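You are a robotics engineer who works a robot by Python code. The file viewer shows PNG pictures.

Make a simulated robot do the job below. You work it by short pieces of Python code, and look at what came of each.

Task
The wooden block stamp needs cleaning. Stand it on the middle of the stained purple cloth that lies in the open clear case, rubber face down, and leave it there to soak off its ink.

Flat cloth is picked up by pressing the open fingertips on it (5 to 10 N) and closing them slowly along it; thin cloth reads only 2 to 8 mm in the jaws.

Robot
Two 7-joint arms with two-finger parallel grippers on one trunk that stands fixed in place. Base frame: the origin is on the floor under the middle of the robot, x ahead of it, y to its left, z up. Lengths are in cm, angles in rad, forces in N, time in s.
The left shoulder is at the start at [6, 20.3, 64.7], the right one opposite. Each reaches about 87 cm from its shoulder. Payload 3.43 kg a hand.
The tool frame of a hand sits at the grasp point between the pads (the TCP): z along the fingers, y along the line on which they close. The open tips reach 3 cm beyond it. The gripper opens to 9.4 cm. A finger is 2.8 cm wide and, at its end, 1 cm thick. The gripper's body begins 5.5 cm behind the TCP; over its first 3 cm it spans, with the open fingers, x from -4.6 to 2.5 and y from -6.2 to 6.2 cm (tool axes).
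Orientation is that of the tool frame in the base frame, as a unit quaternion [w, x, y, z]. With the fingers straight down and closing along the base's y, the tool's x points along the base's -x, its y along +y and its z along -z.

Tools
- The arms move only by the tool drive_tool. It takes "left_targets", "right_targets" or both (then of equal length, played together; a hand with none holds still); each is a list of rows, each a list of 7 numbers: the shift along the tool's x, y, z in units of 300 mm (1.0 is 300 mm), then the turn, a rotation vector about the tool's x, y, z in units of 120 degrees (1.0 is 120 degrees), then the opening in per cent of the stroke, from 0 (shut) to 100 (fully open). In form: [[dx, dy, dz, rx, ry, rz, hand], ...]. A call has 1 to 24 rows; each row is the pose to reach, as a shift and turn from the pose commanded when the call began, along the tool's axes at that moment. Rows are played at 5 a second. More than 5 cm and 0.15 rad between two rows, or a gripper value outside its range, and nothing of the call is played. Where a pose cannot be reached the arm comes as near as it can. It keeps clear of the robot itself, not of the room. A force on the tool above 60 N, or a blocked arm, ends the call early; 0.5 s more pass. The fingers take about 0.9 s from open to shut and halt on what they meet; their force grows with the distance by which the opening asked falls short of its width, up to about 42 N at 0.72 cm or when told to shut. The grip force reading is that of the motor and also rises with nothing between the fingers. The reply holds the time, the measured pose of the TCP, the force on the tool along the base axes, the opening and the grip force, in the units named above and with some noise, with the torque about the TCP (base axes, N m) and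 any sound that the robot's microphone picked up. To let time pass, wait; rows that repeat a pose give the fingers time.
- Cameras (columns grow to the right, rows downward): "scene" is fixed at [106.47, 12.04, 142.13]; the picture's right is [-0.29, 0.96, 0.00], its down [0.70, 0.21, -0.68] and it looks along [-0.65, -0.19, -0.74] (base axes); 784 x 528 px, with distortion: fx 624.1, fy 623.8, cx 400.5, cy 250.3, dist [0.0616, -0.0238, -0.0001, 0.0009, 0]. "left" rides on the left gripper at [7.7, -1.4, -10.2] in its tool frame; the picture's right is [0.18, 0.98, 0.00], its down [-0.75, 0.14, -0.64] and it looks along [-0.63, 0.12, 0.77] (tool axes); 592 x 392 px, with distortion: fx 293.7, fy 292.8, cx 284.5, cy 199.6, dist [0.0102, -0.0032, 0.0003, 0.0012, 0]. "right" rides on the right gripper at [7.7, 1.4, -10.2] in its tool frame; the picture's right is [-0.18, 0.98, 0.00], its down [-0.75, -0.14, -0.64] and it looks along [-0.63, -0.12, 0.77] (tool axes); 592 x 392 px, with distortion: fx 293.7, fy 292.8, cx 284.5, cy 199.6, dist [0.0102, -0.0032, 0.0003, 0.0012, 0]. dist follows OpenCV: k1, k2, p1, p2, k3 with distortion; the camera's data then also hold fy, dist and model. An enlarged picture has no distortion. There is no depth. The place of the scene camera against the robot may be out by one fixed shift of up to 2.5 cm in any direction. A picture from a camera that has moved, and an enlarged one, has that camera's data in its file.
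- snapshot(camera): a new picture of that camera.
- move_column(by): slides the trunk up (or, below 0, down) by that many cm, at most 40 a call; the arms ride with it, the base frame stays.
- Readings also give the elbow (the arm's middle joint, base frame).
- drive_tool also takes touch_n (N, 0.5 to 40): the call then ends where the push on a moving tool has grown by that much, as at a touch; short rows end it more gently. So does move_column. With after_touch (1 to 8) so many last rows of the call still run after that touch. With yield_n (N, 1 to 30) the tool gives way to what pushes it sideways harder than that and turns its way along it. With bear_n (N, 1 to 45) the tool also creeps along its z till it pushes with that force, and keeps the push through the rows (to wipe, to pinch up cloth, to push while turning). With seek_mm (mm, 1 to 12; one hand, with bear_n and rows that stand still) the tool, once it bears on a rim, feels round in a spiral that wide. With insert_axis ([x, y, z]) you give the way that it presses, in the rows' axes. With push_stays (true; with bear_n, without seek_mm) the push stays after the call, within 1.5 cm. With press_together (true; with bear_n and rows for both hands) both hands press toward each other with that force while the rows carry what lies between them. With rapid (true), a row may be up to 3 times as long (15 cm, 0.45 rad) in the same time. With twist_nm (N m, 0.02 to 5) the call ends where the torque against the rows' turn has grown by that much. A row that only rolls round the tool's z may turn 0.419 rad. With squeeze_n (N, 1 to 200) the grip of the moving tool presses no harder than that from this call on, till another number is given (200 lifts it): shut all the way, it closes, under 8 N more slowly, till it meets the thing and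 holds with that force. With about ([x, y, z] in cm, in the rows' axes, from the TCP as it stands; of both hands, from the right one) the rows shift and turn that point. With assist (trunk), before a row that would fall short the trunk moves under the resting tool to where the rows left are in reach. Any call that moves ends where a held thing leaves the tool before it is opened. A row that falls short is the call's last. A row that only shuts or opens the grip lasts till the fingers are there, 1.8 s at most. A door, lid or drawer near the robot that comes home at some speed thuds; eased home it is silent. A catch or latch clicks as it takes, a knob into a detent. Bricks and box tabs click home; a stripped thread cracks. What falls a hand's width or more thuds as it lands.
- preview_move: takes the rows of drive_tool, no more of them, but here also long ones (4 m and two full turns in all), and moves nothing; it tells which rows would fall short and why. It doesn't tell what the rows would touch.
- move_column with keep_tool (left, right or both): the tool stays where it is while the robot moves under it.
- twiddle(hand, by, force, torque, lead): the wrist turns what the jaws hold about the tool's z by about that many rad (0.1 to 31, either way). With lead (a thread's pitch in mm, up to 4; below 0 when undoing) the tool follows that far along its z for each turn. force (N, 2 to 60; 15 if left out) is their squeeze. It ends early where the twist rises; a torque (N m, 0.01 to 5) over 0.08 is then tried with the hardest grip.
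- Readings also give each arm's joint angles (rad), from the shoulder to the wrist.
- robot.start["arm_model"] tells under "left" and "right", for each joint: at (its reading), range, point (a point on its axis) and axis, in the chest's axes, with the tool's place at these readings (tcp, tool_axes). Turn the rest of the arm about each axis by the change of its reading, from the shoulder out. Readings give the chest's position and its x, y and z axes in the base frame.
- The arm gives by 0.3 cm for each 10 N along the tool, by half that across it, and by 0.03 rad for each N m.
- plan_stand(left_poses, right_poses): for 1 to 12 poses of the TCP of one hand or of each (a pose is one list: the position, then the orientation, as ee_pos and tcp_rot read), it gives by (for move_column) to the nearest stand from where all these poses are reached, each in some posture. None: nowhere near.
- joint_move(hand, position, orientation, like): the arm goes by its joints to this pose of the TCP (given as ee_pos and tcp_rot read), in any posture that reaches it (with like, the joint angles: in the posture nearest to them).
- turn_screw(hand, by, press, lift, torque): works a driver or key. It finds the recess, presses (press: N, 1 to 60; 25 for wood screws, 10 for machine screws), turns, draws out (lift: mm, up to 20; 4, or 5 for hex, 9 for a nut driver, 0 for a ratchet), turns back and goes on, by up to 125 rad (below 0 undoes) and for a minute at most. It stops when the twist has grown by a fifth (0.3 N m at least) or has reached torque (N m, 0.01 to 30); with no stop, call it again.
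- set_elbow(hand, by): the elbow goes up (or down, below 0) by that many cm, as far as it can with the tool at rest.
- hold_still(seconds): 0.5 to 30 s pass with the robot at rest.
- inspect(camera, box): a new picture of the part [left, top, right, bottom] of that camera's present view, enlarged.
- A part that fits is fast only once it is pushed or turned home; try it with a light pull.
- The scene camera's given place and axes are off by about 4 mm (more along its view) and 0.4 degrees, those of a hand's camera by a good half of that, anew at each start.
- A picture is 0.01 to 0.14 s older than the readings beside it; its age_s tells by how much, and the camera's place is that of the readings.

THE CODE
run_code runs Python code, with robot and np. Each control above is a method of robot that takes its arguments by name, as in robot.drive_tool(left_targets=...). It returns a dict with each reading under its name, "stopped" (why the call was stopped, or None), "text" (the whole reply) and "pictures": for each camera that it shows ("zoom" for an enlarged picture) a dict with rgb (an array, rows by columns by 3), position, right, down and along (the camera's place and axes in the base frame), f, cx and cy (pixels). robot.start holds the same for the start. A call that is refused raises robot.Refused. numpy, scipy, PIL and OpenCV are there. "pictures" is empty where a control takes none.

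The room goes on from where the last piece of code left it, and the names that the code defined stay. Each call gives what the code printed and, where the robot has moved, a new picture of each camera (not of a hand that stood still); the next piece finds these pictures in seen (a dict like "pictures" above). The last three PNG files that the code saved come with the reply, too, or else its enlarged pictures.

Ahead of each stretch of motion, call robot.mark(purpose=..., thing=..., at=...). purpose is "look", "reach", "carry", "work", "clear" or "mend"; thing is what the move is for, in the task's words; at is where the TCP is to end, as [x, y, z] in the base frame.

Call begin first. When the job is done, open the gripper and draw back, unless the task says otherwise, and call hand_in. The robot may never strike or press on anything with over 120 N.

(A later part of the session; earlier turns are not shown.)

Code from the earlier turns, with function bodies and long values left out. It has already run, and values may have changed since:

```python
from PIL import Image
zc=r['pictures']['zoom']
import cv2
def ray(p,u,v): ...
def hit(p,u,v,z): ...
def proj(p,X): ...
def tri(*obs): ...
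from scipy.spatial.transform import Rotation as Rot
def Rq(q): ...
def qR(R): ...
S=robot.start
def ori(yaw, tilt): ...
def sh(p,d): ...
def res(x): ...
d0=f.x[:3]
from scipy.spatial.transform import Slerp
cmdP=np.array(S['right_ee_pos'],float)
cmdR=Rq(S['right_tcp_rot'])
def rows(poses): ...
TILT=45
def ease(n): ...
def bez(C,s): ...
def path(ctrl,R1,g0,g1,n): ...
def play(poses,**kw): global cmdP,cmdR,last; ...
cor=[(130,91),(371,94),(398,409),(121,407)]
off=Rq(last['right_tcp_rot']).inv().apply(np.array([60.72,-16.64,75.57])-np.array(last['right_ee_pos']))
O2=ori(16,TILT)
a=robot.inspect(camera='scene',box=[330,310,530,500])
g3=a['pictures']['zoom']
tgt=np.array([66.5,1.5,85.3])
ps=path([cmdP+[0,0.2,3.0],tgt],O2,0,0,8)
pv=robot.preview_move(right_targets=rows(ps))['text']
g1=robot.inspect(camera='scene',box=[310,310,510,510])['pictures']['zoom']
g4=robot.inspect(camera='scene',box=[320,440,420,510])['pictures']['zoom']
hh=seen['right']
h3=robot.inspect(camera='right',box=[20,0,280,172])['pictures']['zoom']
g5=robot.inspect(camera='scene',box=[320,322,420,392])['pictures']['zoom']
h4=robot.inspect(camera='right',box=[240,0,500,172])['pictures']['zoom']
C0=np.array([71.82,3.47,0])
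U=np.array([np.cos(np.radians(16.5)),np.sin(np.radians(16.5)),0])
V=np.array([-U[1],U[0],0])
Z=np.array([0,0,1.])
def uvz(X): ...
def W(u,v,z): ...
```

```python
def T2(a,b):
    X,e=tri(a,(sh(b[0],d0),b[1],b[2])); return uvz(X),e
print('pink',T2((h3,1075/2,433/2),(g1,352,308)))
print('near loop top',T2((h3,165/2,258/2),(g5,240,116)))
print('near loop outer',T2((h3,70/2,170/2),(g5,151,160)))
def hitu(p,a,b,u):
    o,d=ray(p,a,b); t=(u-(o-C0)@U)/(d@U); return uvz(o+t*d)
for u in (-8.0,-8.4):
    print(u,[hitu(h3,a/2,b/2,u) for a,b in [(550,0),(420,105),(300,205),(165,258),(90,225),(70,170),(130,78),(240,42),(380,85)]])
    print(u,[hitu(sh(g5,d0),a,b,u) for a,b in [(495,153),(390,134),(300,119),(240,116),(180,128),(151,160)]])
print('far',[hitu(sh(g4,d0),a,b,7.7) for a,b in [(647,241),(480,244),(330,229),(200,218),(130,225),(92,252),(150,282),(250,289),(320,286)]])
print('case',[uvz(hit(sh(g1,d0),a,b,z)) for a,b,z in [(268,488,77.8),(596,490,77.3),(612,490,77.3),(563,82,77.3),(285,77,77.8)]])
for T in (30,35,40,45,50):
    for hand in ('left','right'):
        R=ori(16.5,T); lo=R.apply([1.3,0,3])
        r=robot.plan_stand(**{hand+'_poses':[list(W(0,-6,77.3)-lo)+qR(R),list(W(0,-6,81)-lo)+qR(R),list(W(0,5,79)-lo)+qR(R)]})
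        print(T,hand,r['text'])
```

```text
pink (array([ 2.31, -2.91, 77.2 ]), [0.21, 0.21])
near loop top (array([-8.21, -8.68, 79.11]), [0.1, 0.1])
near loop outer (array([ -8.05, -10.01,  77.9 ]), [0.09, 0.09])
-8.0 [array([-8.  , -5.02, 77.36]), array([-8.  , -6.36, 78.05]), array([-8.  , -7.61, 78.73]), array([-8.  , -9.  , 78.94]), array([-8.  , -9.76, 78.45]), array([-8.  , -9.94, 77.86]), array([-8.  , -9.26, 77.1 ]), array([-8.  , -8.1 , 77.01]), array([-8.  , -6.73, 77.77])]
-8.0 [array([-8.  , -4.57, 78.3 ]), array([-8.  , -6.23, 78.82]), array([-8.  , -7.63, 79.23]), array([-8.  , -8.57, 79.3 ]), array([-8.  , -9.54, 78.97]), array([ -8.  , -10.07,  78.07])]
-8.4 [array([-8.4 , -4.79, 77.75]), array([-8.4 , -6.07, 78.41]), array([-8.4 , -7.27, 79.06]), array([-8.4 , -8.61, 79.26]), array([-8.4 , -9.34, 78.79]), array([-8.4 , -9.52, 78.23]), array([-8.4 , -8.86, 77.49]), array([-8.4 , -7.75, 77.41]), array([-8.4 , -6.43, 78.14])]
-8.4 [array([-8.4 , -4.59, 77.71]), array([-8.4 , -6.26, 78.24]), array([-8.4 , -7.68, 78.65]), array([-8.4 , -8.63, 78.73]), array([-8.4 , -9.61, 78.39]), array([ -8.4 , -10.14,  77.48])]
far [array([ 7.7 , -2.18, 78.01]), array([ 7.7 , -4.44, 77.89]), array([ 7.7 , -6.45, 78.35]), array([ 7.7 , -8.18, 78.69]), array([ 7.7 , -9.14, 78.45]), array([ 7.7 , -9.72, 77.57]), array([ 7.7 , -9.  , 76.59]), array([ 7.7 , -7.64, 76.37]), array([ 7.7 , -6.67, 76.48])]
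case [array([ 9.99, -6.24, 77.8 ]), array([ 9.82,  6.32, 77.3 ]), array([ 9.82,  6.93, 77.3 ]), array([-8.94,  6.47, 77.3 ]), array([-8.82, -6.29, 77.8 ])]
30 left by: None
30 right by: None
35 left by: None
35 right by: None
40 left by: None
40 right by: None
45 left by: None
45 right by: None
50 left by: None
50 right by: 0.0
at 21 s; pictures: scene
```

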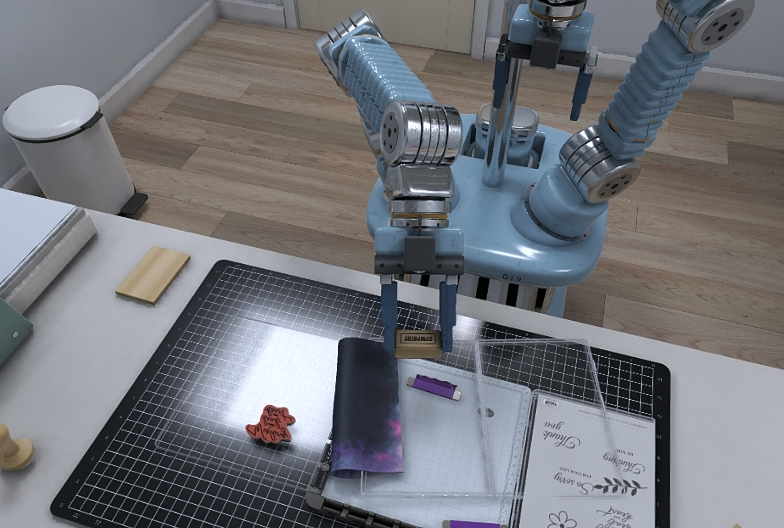

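```python
park=np.array([60.7,-12.0,75.57])-O2.apply(off); print(park)
robot.mark(purpose='mend',thing='wooden block stamp',at=[float(round(a,1)) for a in park])
r=play(path([[61,-7,85.8],park+[0,0,4.5],park+[0,0,0.6]],O2,0,0,11))
P0=cmdP.copy()
r=play([(P0-[0,0,z],O2,0) for z in (0.25,0.45,0.6,0.75,0.9,1.05,1.2)],touch_n=2.5)
g1=robot.inspect(camera='scene',box=[275,250,385,335])['pictures']['zoom']
```

```text
[ 59.39 -12.4   79.13]
time: 24.3
left_ee_pos: [30.22, 7.9, 93.29]
left_tcp_rot: [-0.001, 0.0, 1.0, 0.001]
left_contact_force: [-0.5, 0.5, -0.1]
left_moment: [0.02, 0.0, 0.0]
left_gripper_width: 9.41
left_finger_force: 0.1
left_joint angles: [-0.843, 0.082, 0.03, 1.342, -0.246, 1.977, 0.805]
left_elbow: [10.18, 27.25, 97.99]
right_ee_pos: [59.62, -12.46, 79.8]
right_tcp_rot: [0.378, -0.128, 0.915, 0.053]
right_contact_force: [0.2, 0.6, -0.7]
right_moment: [0.03, -0.02, -0.01]
right_gripper_width: 5.1
right_finger_force: 15.5
right_joint angles: [-0.131, 0.209, 0.241, 1.679, -0.599, 0.639, 0.307]
right_elbow: [16.33, -29.33, 96.63]
right joints allow a turn about the tool's z of: [2.793, -3.491]
trunk travel left (down, up): [-20.2, 4.8]
chest position: [0.12, -0.06, 64.61]
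chest axes: [[1.0, 0.0, -0.0018], [0.0, 1.0, 0.0002], [0.0018, -0.0002, 1.0]]
time: 25.8
left_ee_pos: [30.22, 7.9, 93.29]
left_tcp_rot: [-0.001, 0.0, 1.0, 0.001]
left_contact_force: [-0.3, -0.5, 0.7]
left_moment: [-0.02, 0.03, 0.02]
left_gripper_width: 9.41
left_finger_force: 0.0
left_joint angles: [-0.843, 0.082, 0.03, 1.342, -0.246, 1.977, 0.805]
left_elbow: [10.18, 27.25, 97.99]
right_ee_pos: [59.52, -12.49, 79.14]
right_tcp_rot: [0.378, -0.128, 0.915, 0.053]
right_contact_force: [0.9, -0.5, -0.2]
right_moment: [0.02, 0.01, 0.0]
right_gripper_width: 5.1
right_finger_force: 15.4
right_joint angles: [-0.129, 0.208, 0.236, 1.693, -0.604, 0.623, 0.311]
right_elbow: [16.36, -29.42, 96.44]
right joints allow a turn about the tool's z of: [4.014, -3.491]
trunk travel left (down, up): [-20.2, 4.8]
chest position: [0.12, -0.06, 64.6]
chest axes: [[1.0, 0.0, -0.0018], [0.0, 1.0, 0.0002], [0.0018, -0.0002, 1.0]]
stopped in row 5 (right hand): the force on the tool changed by as much as was asked; the commanded pose now lies on the row's line, as far along as the tool got
at 26 s; pictures: scene, right, 120_zoom.png
```

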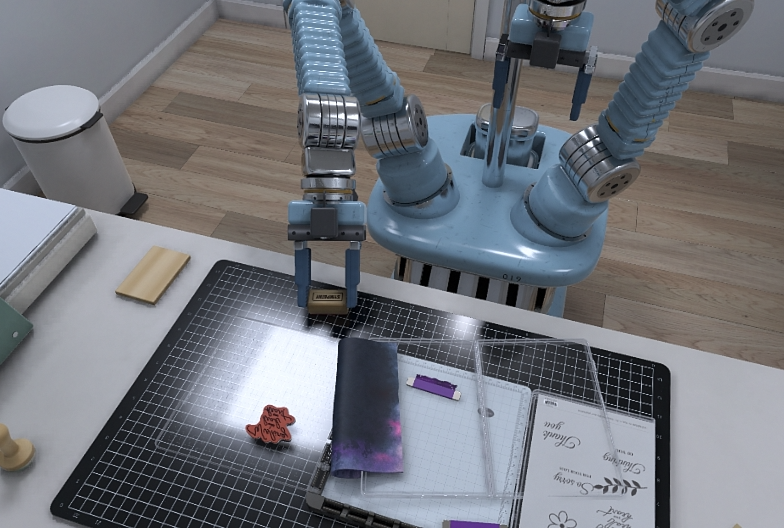

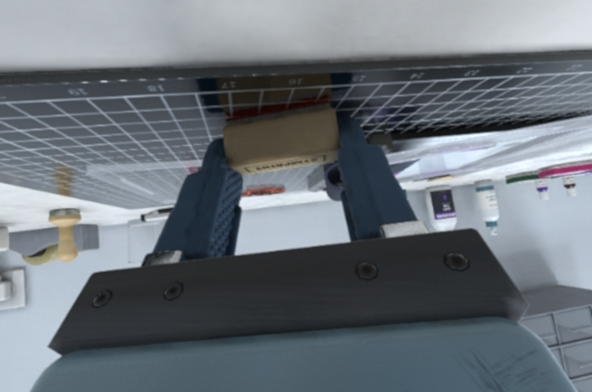

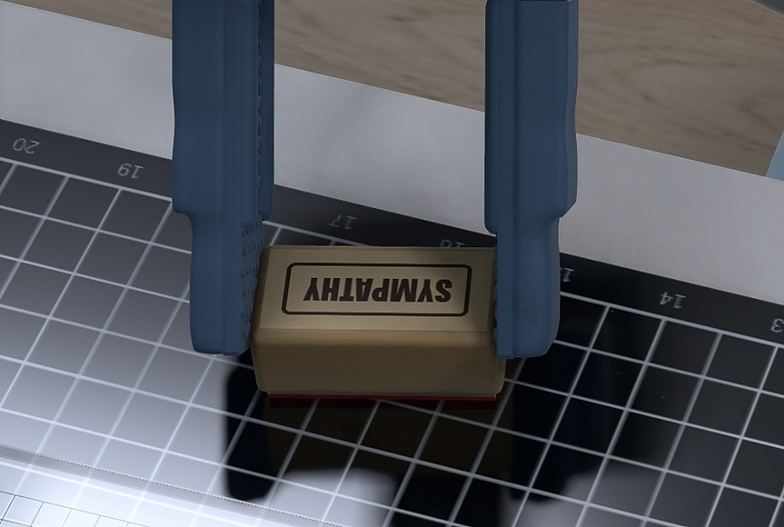

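```python
parkP=cmdP.copy(); parkR=cmdR
O3=Rot.from_rotvec(U*np.radians(-2.4))*ori(16.5,TILT)
LO=np.array([1.2,0,2.85])
tipT=lambda u,v,z,R=O3: W(u,v,z)-R.apply(LO)
hv=tipT(-0.4,-4.1,78.7); print(hv)
robot.mark(purpose='mend',thing='stained purple cloth',at=[float(round(a,1)) for a in tipT(-0.4,-4.1,77.25)])
P0=cmdP.copy(); R0=cmdR
r=robot.drive_tool(right_targets=rows([(P0,R0,72)]))
sl=Slerp([0,1],Rot.concatenate([R0,O3]))
ps=[]
for s in ease(15):
    P=bez([P0,P0+[0,0,6],P0+[2,1,7],hv+[-1,-1,3.5],hv],s)
    ps.append((P,sl(min(1,s)),72*float(np.clip((0.95-s)/0.65,0,1))))
    print(P,ps[-1][2])
r=play(ps)
g1=robot.inspect(camera='scene',box=[310,310,510,510])['pictures']['zoom']
Image.fromarray(robot.snapshot(camera='right')['pictures']['right']['rgb'][:260]).resize((1184,520),Image.LANCZOS).rotate(180).save('b.png')
Image.fromarray(g1['rgb']).save('a.png')
```

```text
[71.45 -0.79 81.56]
[ 59.52 -12.49  79.44] 72.0
[ 59.55 -12.47  80.24] 72.0
[ 59.67 -12.39  81.32] 72.0
[ 59.98 -12.16  82.49] 72.0
[ 60.58 -11.66  83.53] 72.0
[ 61.56 -10.79  84.33] 66.23999999999998
[62.94 -9.5  84.8 ] 55.37641025641025
[64.62 -7.85 84.91] 44.31589743589743
[66.43 -6.02 84.7 ] 33.452307692307684
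[68.16 -4.24 84.22] 23.17948717948718
[69.58 -2.75 83.57] 13.891282051282051
[70.58 -1.7  82.86] 5.981538461538443
[71.15 -1.1  82.21] 0.0
[71.39 -0.85 81.74] 0.0
[71.45 -0.79 81.56] 0.0
time: 30.0
left_ee_pos: [30.22, 7.95, 93.29]
left_tcp_rot: [-0.001, 0.0, 1.0, 0.001]
left_contact_force: [0.6, -0.4, 0.5]
left_moment: [0.02, -0.02, -0.05]
left_gripper_width: 9.41
left_finger_force: 0.0
left_joint angles: [-0.843, 0.082, 0.031, 1.344, -0.246, 1.977, 0.805]
left_elbow: [10.18, 27.25, 97.99]
right_ee_pos: [71.39, -0.65, 81.73]
right_tcp_rot: [0.381, -0.142, 0.913, 0.038]
right_contact_force: [-0.5, 0.4, 0.0]
right_moment: [-0.04, -0.02, 0.0]
right_gripper_width: 1.63
right_finger_force: 0.1
right_joint angles: [-0.361, 0.73, 0.225, 0.932, -0.702, 0.923, 0.304]
right_elbow: [29.67, -18.97, 89.71]
right joints allow a turn about the tool's z of: [3.316, -3.491]
trunk travel left (down, up): [-20.2, 4.8]
chest position: [0.15, -0.03, 64.61]
chest axes: [[1.0, 0.0, -0.0023], [0.0, 1.0, -0.0004], [0.0023, 0.0004, 1.0]]
at 30 s; pictures: scene, right, b.png, a.png
```

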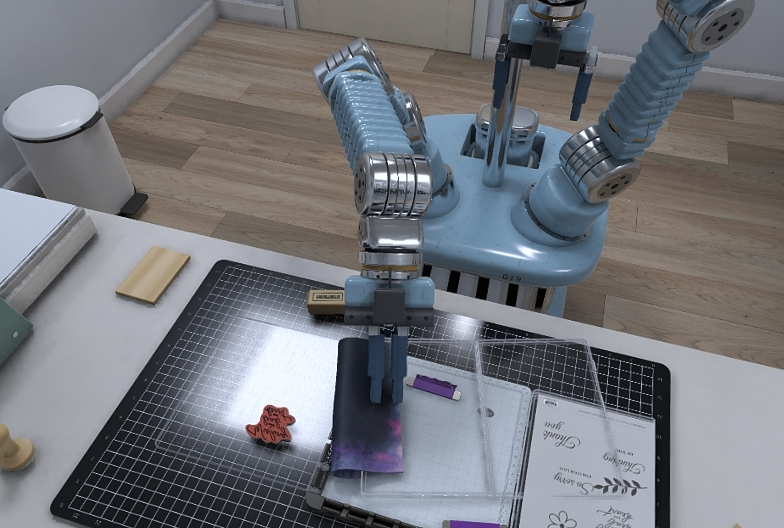

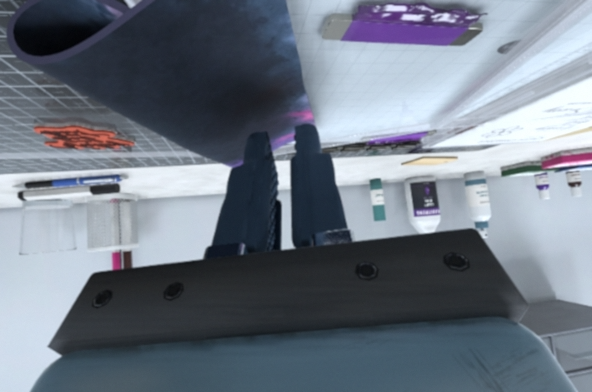

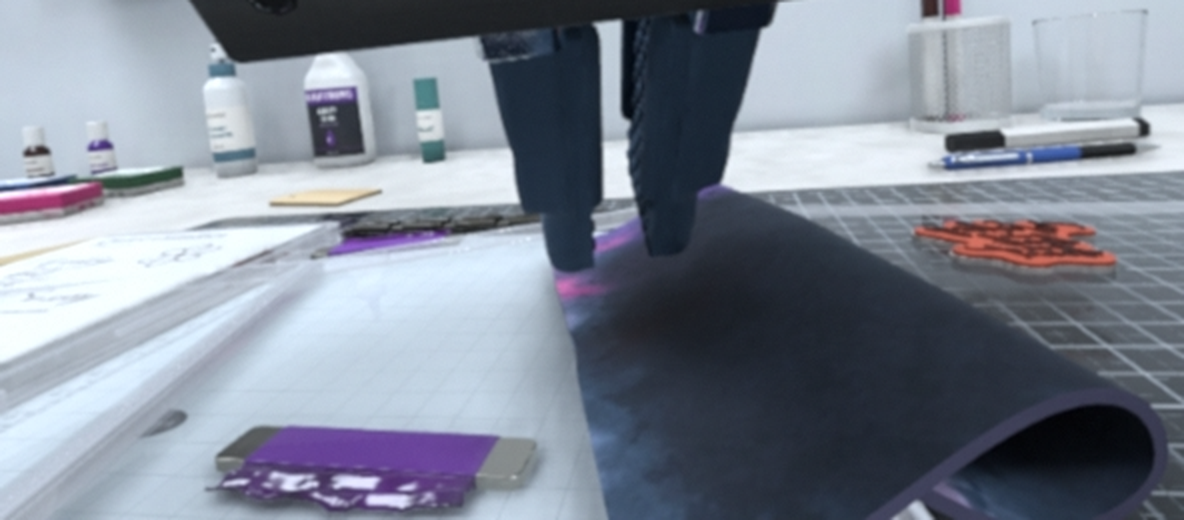

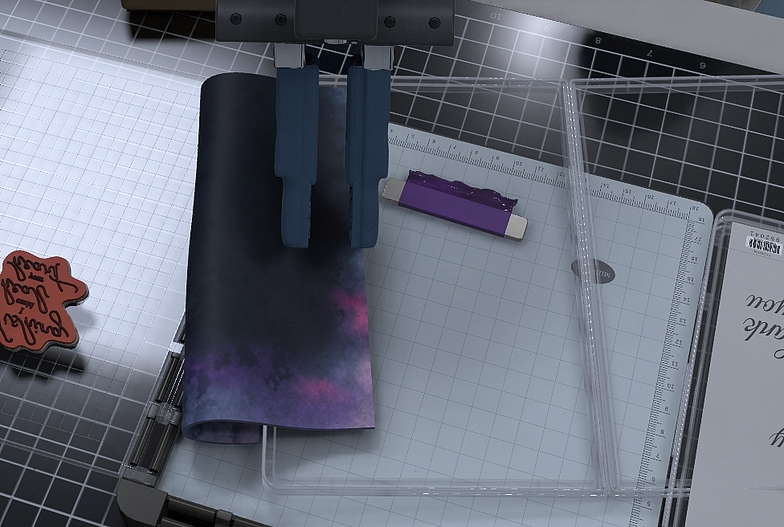

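```python
def edge(p):
    im=cv2.GaussianBlur(p['rgb'].astype(np.float32),(0,0),0.8)
    d=(im[456:466,330:495,0]-im[456:466,330:495,1]).mean(0)
    i=np.where(d>0)[0]
    if not len(i): return None
    return float(uvz(hit(sh(p,d0),330+i[-1]+0.5,461,77.1))[1])
def tip(r): return uvz(np.array(r['right_ee_pos'])+Rq(r['right_tcp_rot']).apply(LO))
def brief(r): print('t',r['time'],'tcp',r['right_ee_pos'],'tip',tip(r),'F',r['right_contact_force'],r.get('right_mean force'),'w',r['right_gripper_width'],r['right_finger_force'],'|',r['stopped'], [l for l in r['text'].split('\n') if not l.startswith(('left','right_','chest','trunk','time','right joints','stopped'))])
def go(poses,**kw):
    global cmdP,cmdR,last
    last=robot.drive_tool(right_targets=rows(poses),**kw)
    cmdP=np.array(last['right_ee_pos'],float); cmdR=poses[-1][1] if not last['stopped'] else Rq(last['right_tcp_rot'])
    brief(last); return last
e0=edge(robot.snapshot(camera='scene')['pictures']['scene']); print('edge',e0,'orig',edge(S['pictures']['scene']))
P0=cmdP.copy()
r=go([(P0-[0,0,z]-V*min(z,0.15),O3,0) for z in (0.4,0.8,1.1,1.3,1.42,1.54,1.66,1.78,1.9,2.02,2.14,2.26)],touch_n=2.0)
e1=edge(r['pictures']['scene']) if 'scene' in r['pictures'] else edge(robot.snapshot(camera='scene')['pictures']['scene']); print('edge',e1)
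DN=[float(a) for a in O3.inv().apply([0,0,-1])]
DV=V-0.042*Z+0.04*U
if e1 is None or e1<e0-0.5:
    r=go([(cmdP+[0,0,0.8],cmdR,0)])
elif r['stopped']:
    robot.mark(purpose='mend',thing='stained purple cloth',at=[float(round(a,1)) for a in tipT(0,4.4,76.9)])
    P0=cmdP.copy(); R0=cmdR
    try:
        r=go([(P0+DV*s,R0,0) for s in (0,0,0,0.15,0.4,0.7,1.0,1.3,1.6,1.85,2.0)],bear_n=2.0,insert_axis=DN)
    except robot.Refused as ex: print('refused',ex)
    e2=edge(robot.snapshot(camera='scene')['pictures']['scene']); print('edge',e2)
    if e2 is None or e2<e0-0.5: r=go([(cmdP+[0,0,0.8],cmdR,0)])
def look():
    global g1,hh
    g1=robot.inspect(camera='scene',box=[310,310,510,510])['pictures']['zoom']
    hh=robot.snapshot(camera='right')['pictures']['right']
    Image.fromarray(hh['rgb'][:260]).resize((1184,520),Image.LANCZOS).rotate(180).save('b.png')
    Image.fromarray(g1['rgb']).save('a.png')
look()
```

```text
edge -2.2817531873089343 orig 6.067365857964282
t 32.7 tcp [71.31, -0.96, 80.24] tip [-0.56 -4.21 77.39] F [0.1, 0.0, 0.3] None w 0.04 0.0 | stopped in row 8 (right hand): the force on the tool changed by as much as was asked; the commanded pose now lies on the row's line, as far along as the tool got []
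edge -2.175962825597189
t 35.2 tcp [70.88, 1.04, 80.1] tip [-0.41 -2.17 77.25] F [0.0, -1.0, 2.0] None w 0.04 0.0 | None []
edge -0.27196929614082327
at 35 s; pictures: scene, right, b.png, a.png
```

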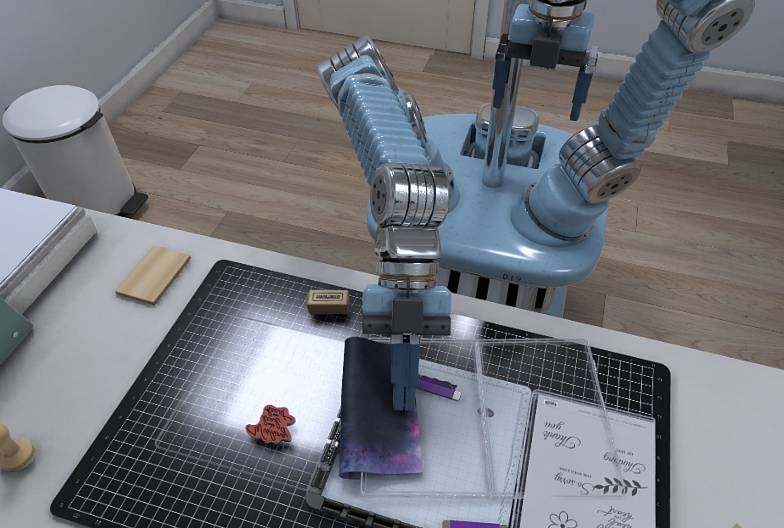

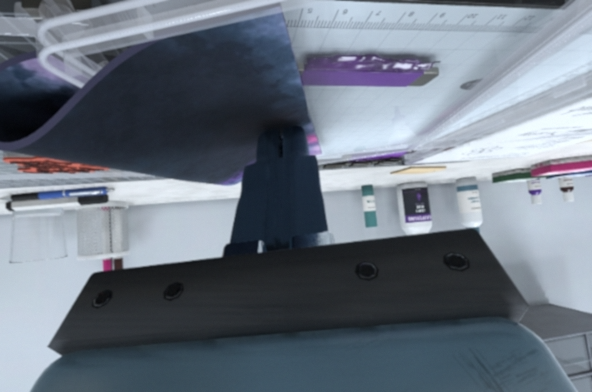

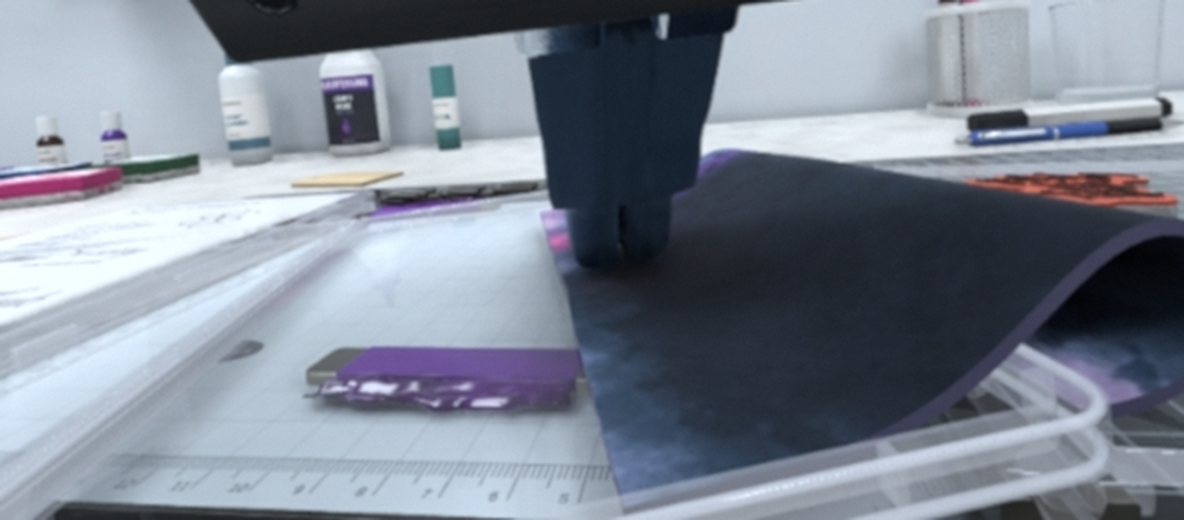

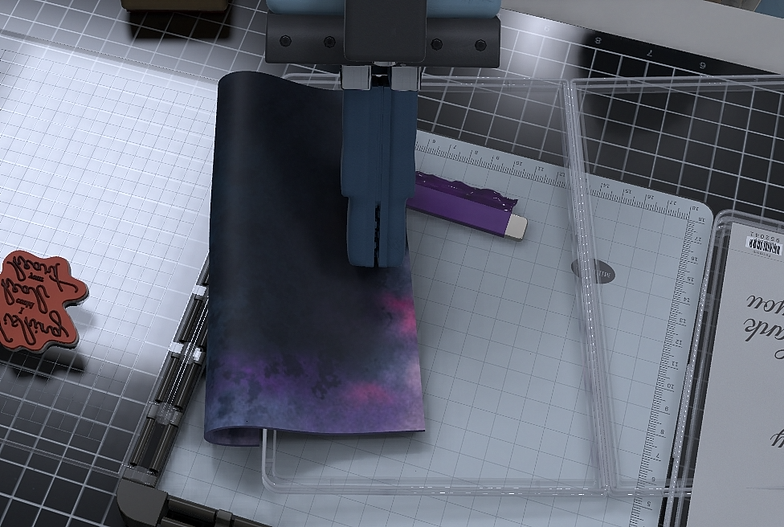

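```python
P0=cmdP.copy(); R0=cmdR
r=go([(P0+DV*s,R0,0) for s in (0,0.1,0.3,0.6,1.0,1.4,1.8,2.2,2.6,3.0,3.4,3.8,4.15,4.4,4.5)],bear_n=2.0,insert_axis=DN)
e2=edge(robot.snapshot(camera='scene')['pictures']['scene']); print('edge',e2)
look()
```

```text
t 38.9 tcp [69.79, 5.63, 79.88] tip [-0.15  2.54 77.03] F [0.2, 0.8, 3.4] None w 0.04 0.0 | None []
edge 4.061630790366205
at 39 s; pictures: scene, right, b.png, a.png
```

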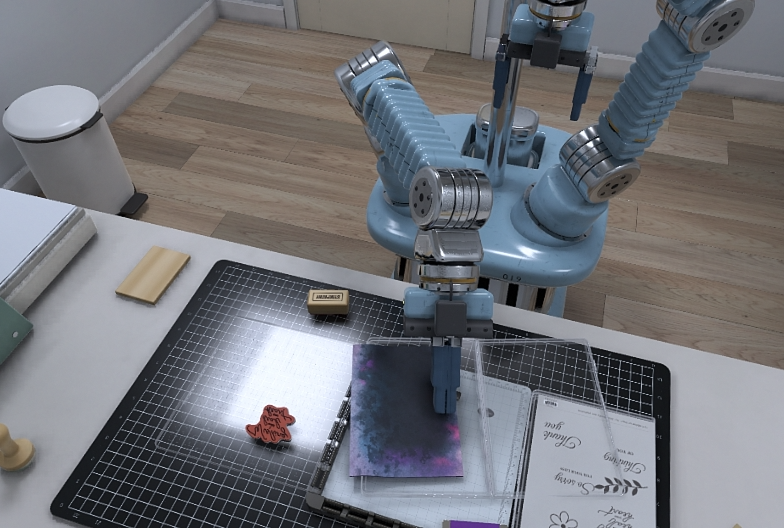

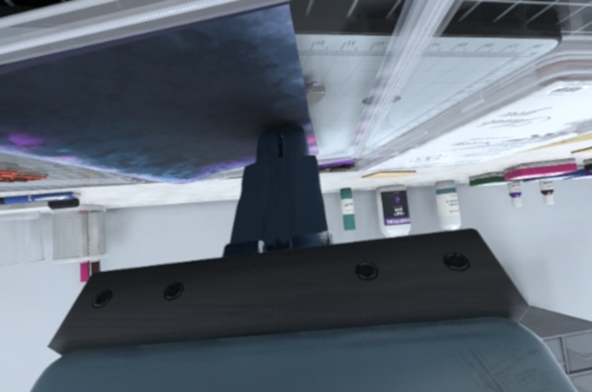

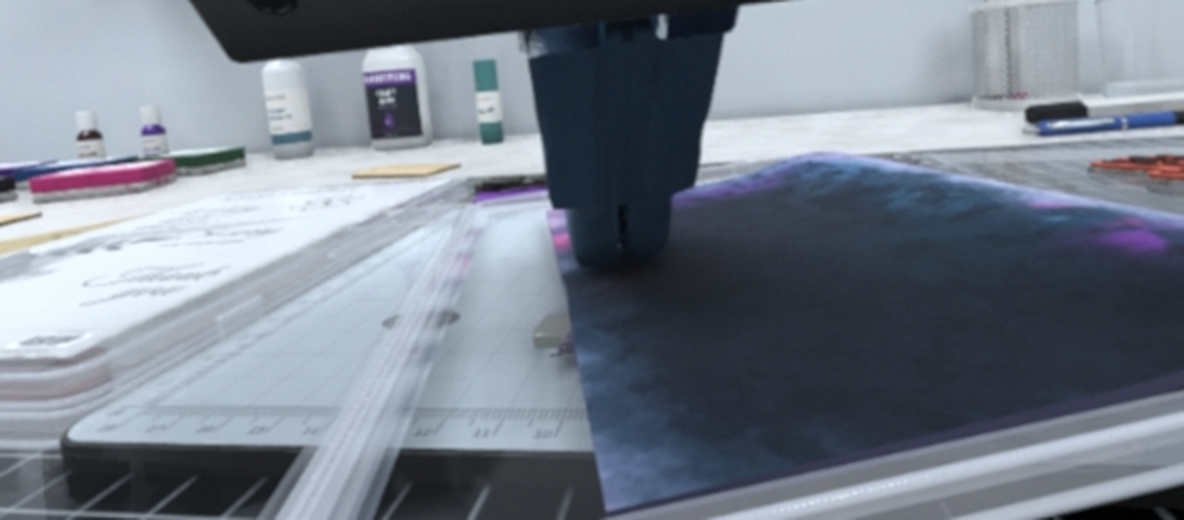

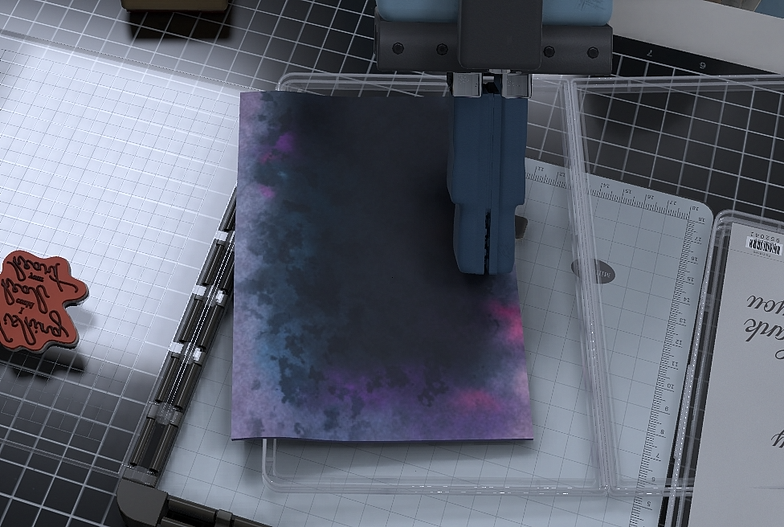

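```python
print([uvz(hit(sh(g1,d0),a,b,z)) for a,b,z in [(534,439,76.95),(232,438,78.0),(240,92,78.1)]])
P0=cmdP.copy(); R0=cmdR
DV2=V-0.042*Z+0.03*U
r=go([(P0+DV2*s,R0,0) for s in (0,0.1,0.3,0.6,0.95,1.3,1.6,1.85,2.0,2.05)],bear_n=2.0,insert_axis=DN)
e2=edge(robot.snapshot(camera='scene')['pictures']['scene']); print('edge',e2)
look()
```

```text
[array([ 7.68,  4.1 , 76.95]), array([ 8.13, -7.71, 78.  ]), array([-7.79, -8.28, 78.1 ])]
t 41.2 tcp [69.2, 7.42, 79.87] tip [-0.2   4.42 77.02] F [0.7, -0.8, 1.3] None w 0.04 0.1 | None []
edge 6.1728736907332875
at 41 s; pictures: scene, right, b.png, a.png
```

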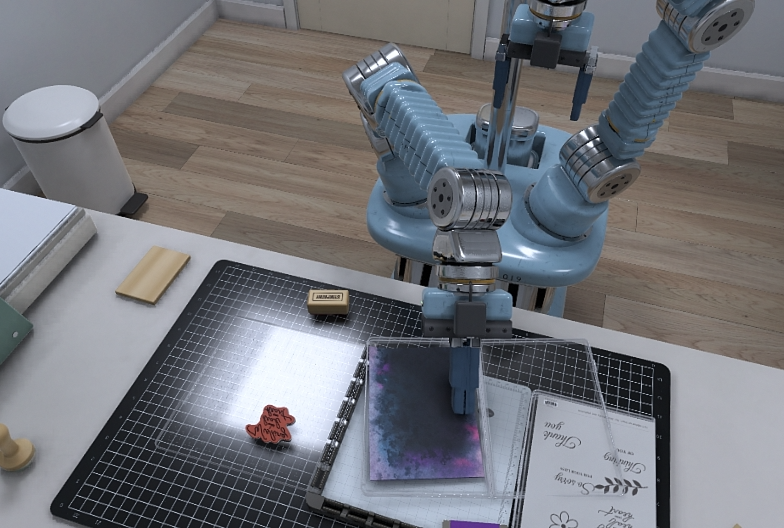

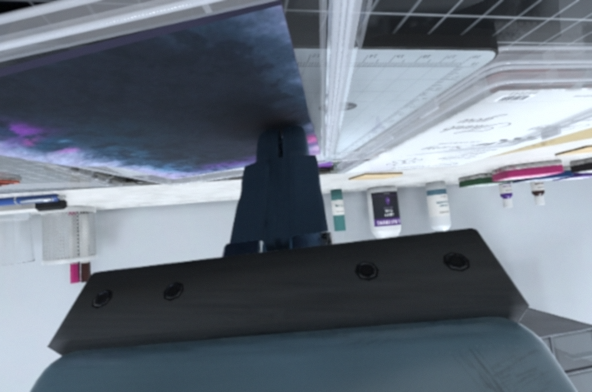

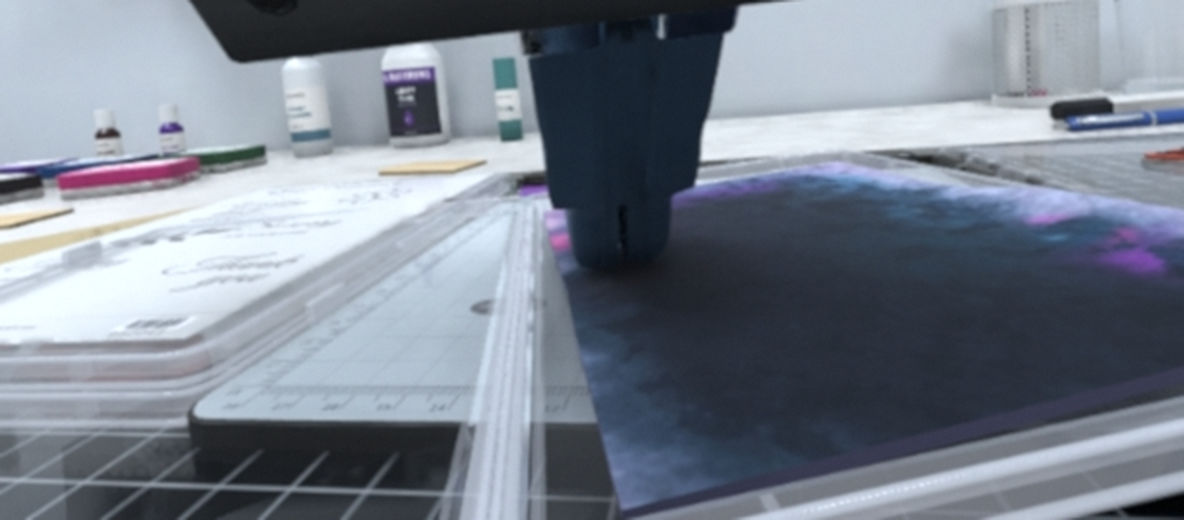

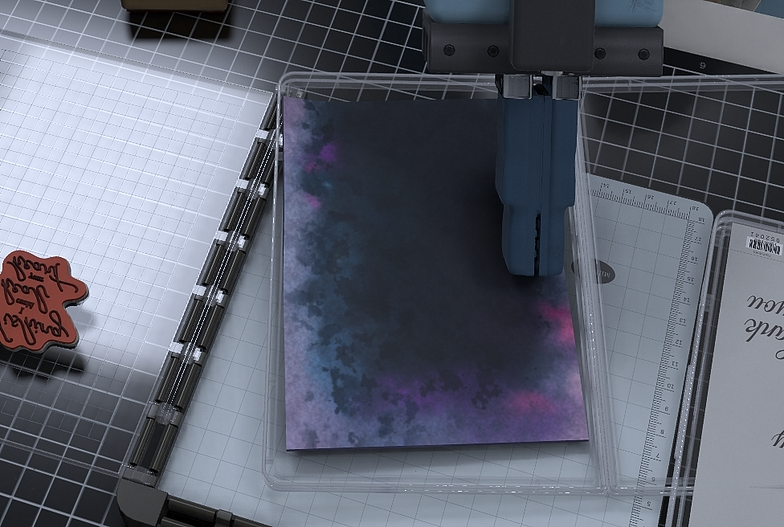

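```python
k1=robot.inspect(camera='scene',box=[345,328,415,380])['pictures']['zoom']
k2=robot.inspect(camera='scene',box=[275,250,385,335])['pictures']['zoom']
k3=robot.inspect(camera='scene',box=[350,320,500,420])['pictures']['zoom']
```

```text
at 41 s; pictures: 145_zoom.png, 146_zoom.png, 147_zoom.png
```

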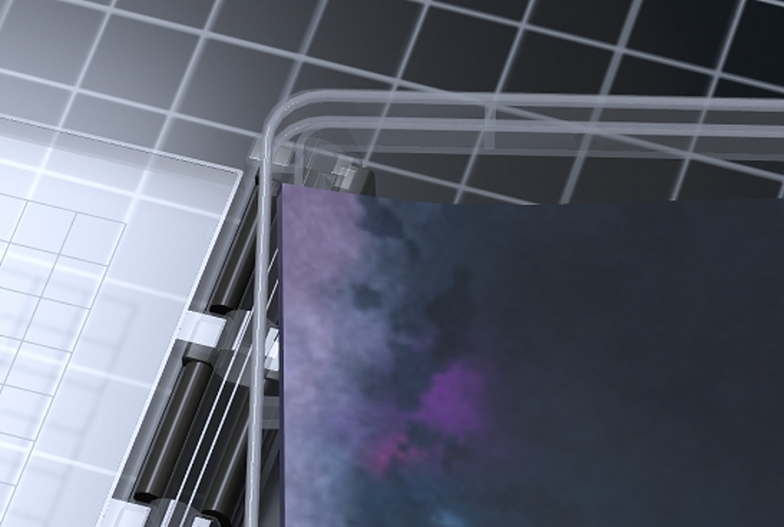

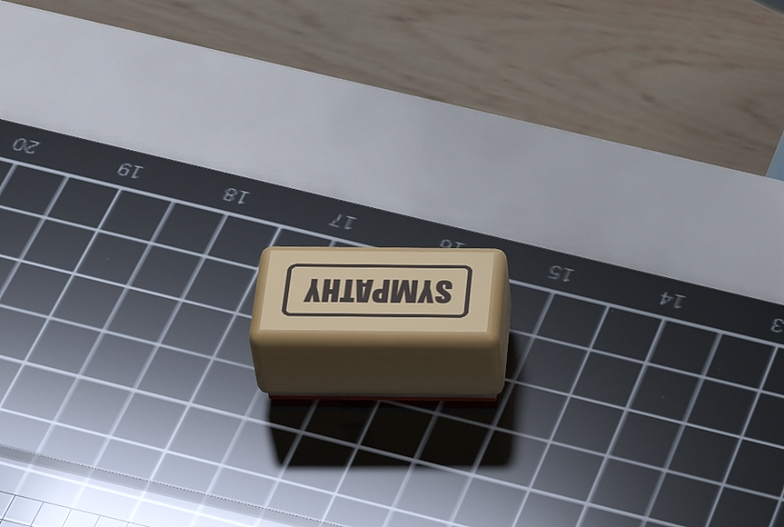

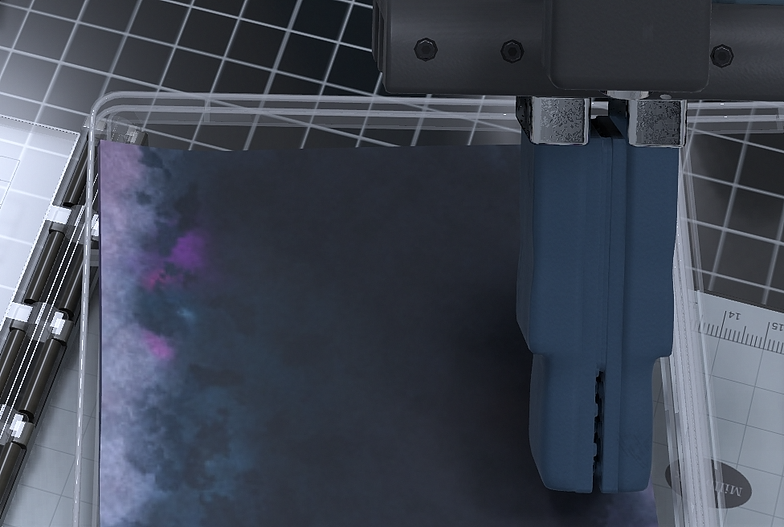

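```python
P0=cmdP.copy(); R0=cmdR; T0=P0+R0.apply(LO)
ps=[]
for s in (0,0.15,0.4,0.65,0.88,1.0):
    R=Rot.from_euler('z',-2.0*s,degrees=True)*R0
    ps.append((T0+s*(0.27*V+0.25*U-0.01*Z)-R.apply(LO),R,0))
r=go(ps,bear_n=2.0,insert_axis=DN)
look()
k1=robot.inspect(camera='scene',box=[345,328,415,380])['pictures']['zoom']
Image.fromarray(k1['rgb']).save('c.png')
```

```text
t 42.8 tcp [69.49, 7.85, 79.78] tip [ 0.17  4.72 76.92] F [0.0, 0.1, 1.8] None w 0.04 0.1 | None []
at 43 s; pictures: scene, right, b.png, a.png, c.png
```

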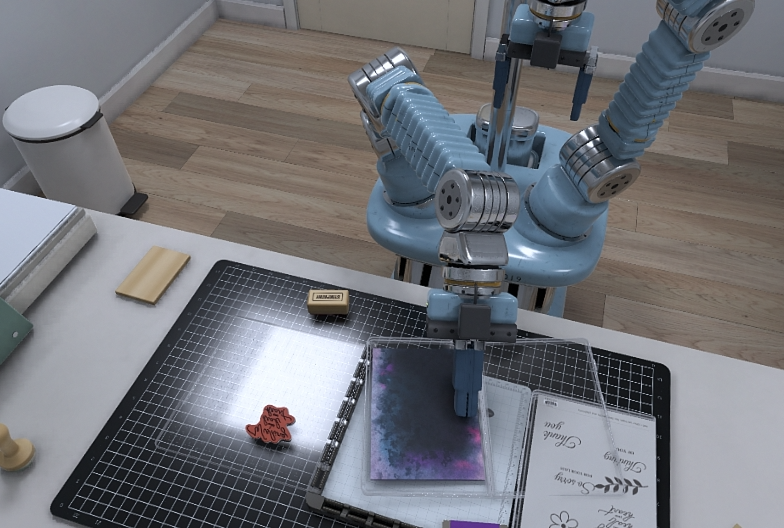

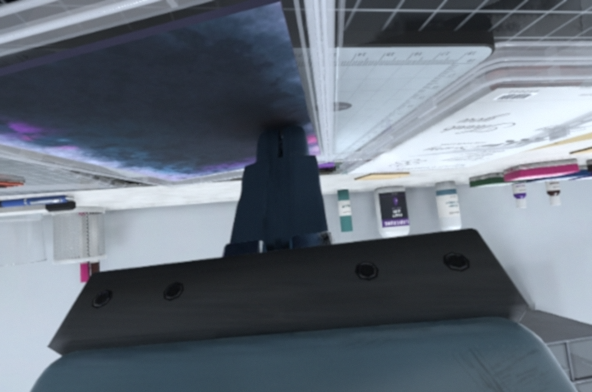

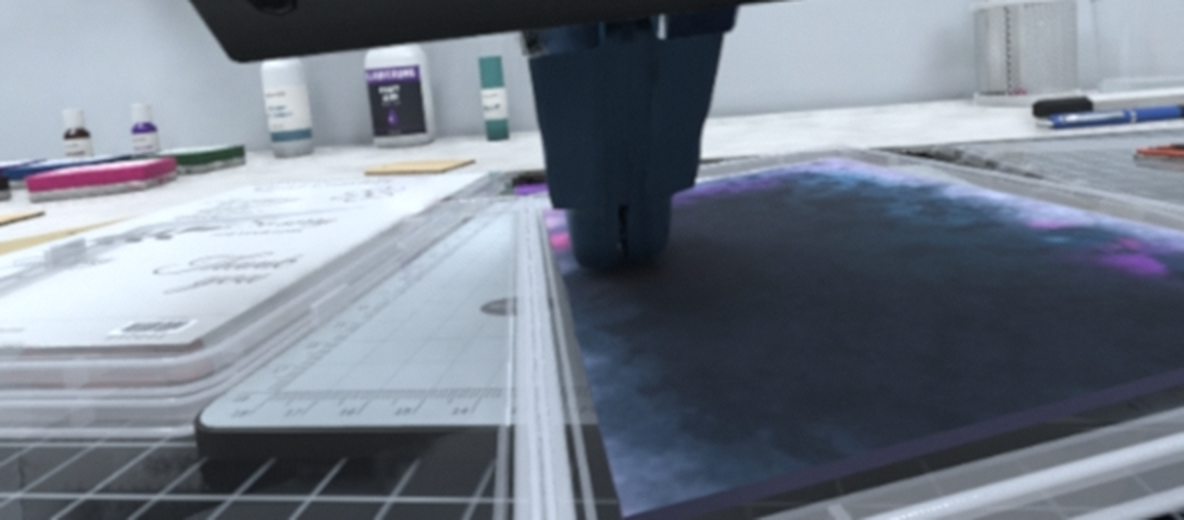

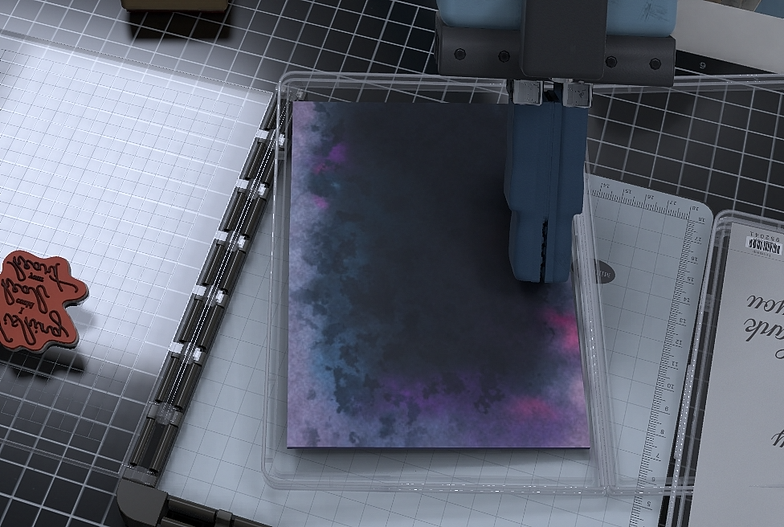

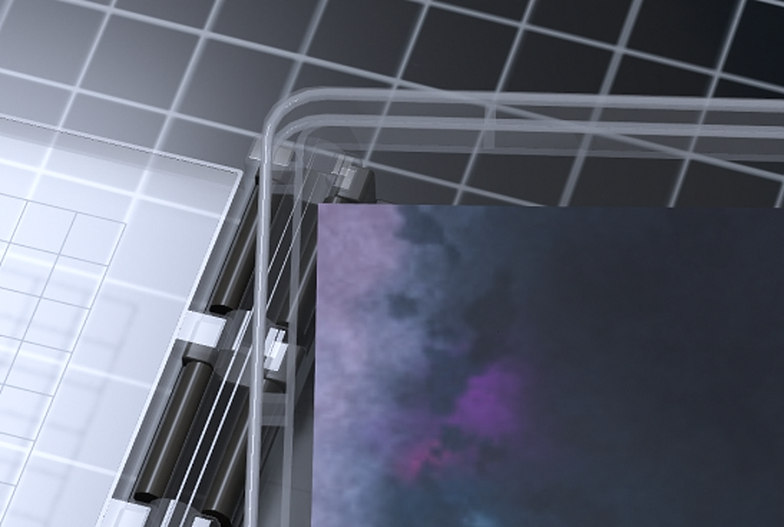

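```python
pp=[hit(sh(k2,d0),u,v,78.04) for u,v in [(271,250),(491,253),(487,332),(259,329)]]
e=(pp[1]-pp[0])+(pp[2]-pp[3]); sc_=np.mean(pp,0); print(sc_,'yaw',np.degrees(np.arctan2(-e[0],e[1])),parkP)
robot.mark(purpose='reach',thing='wooden block stamp',at=[float(round(a,1)) for a in parkP])
P0=cmdP.copy(); sl=Slerp([0,1],Rot.concatenate([cmdR,O2]))
hv=parkP+[0,0,2.7]
ps=[(bez([P0,P0+[0,0,5],[66,2,85],hv+[0.5,2,3.5],hv],s),sl(min(1,s)),92*float(np.clip((s-0.1)/0.55,0,1))) for s in ease(15)]
r=go(ps)
g1=robot.inspect(camera='scene',box=[275,250,385,335])['pictures']['zoom']
c1=robot.inspect(camera='scene',box=[330,310,630,528])['pictures']['zoom']
```

```text
[ 60.72 -12.25  78.04] yaw 15.764505089118042 [ 59.52 -12.49  79.14]
t 46.2 tcp [59.49, -12.49, 81.92] tip [-15.2  -11.81  79.05] F [0.0, 0.2, -0.1] None w 8.65 0.0 | None []
at 46 s; pictures: scene, right, 154_zoom.png, 155_zoom.png
```

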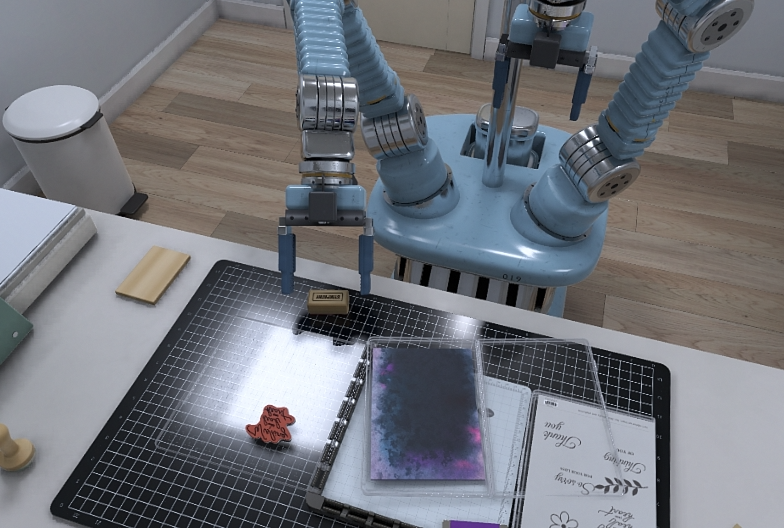

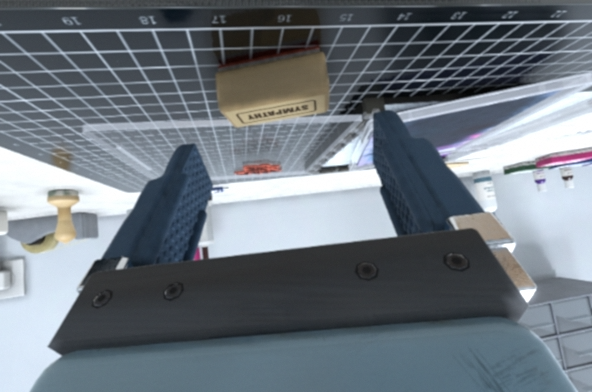

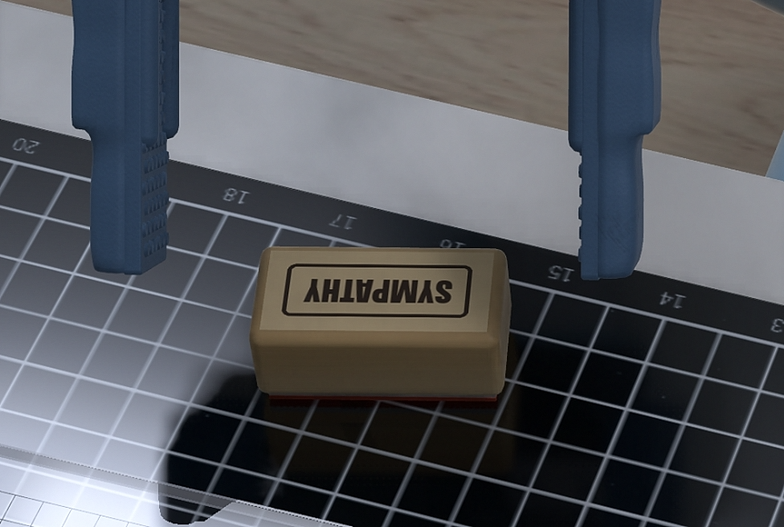

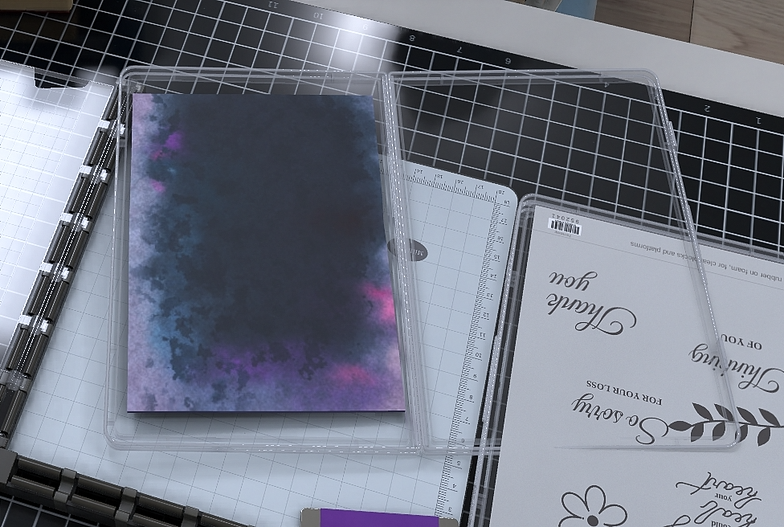

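```python
r=go(path([parkP],O2,92,92,4),touch_n=5)
if not r['stopped']:
    r=go([(cmdP,cmdR,0)],squeeze_n=18)
gP=np.array(r['right_ee_pos']); gR=Rq(r['right_tcp_rot'])
g1=robot.inspect(camera='scene',box=[275,250,385,335])['pictures']['zoom']
g2=robot.inspect(camera='right',box=[180,80,390,220])['pictures']['zoom']
```

```text
t 47.8 tcp [59.42, -12.52, 79.1] tip [-15.28 -11.82  76.23] F [-0.4, 0.5, 0.9] None w 8.65 0.0 | None []
t 50.2 tcp [59.48, -12.51, 79.09] tip [-15.2  -11.82  76.23] F [1.6, 1.1, 1.4] [0.04, -0.1, 0.3] w 5.12 15.4 | None []
at 50 s; pictures: scene, right, 159_zoom.png, 160_zoom.png
```

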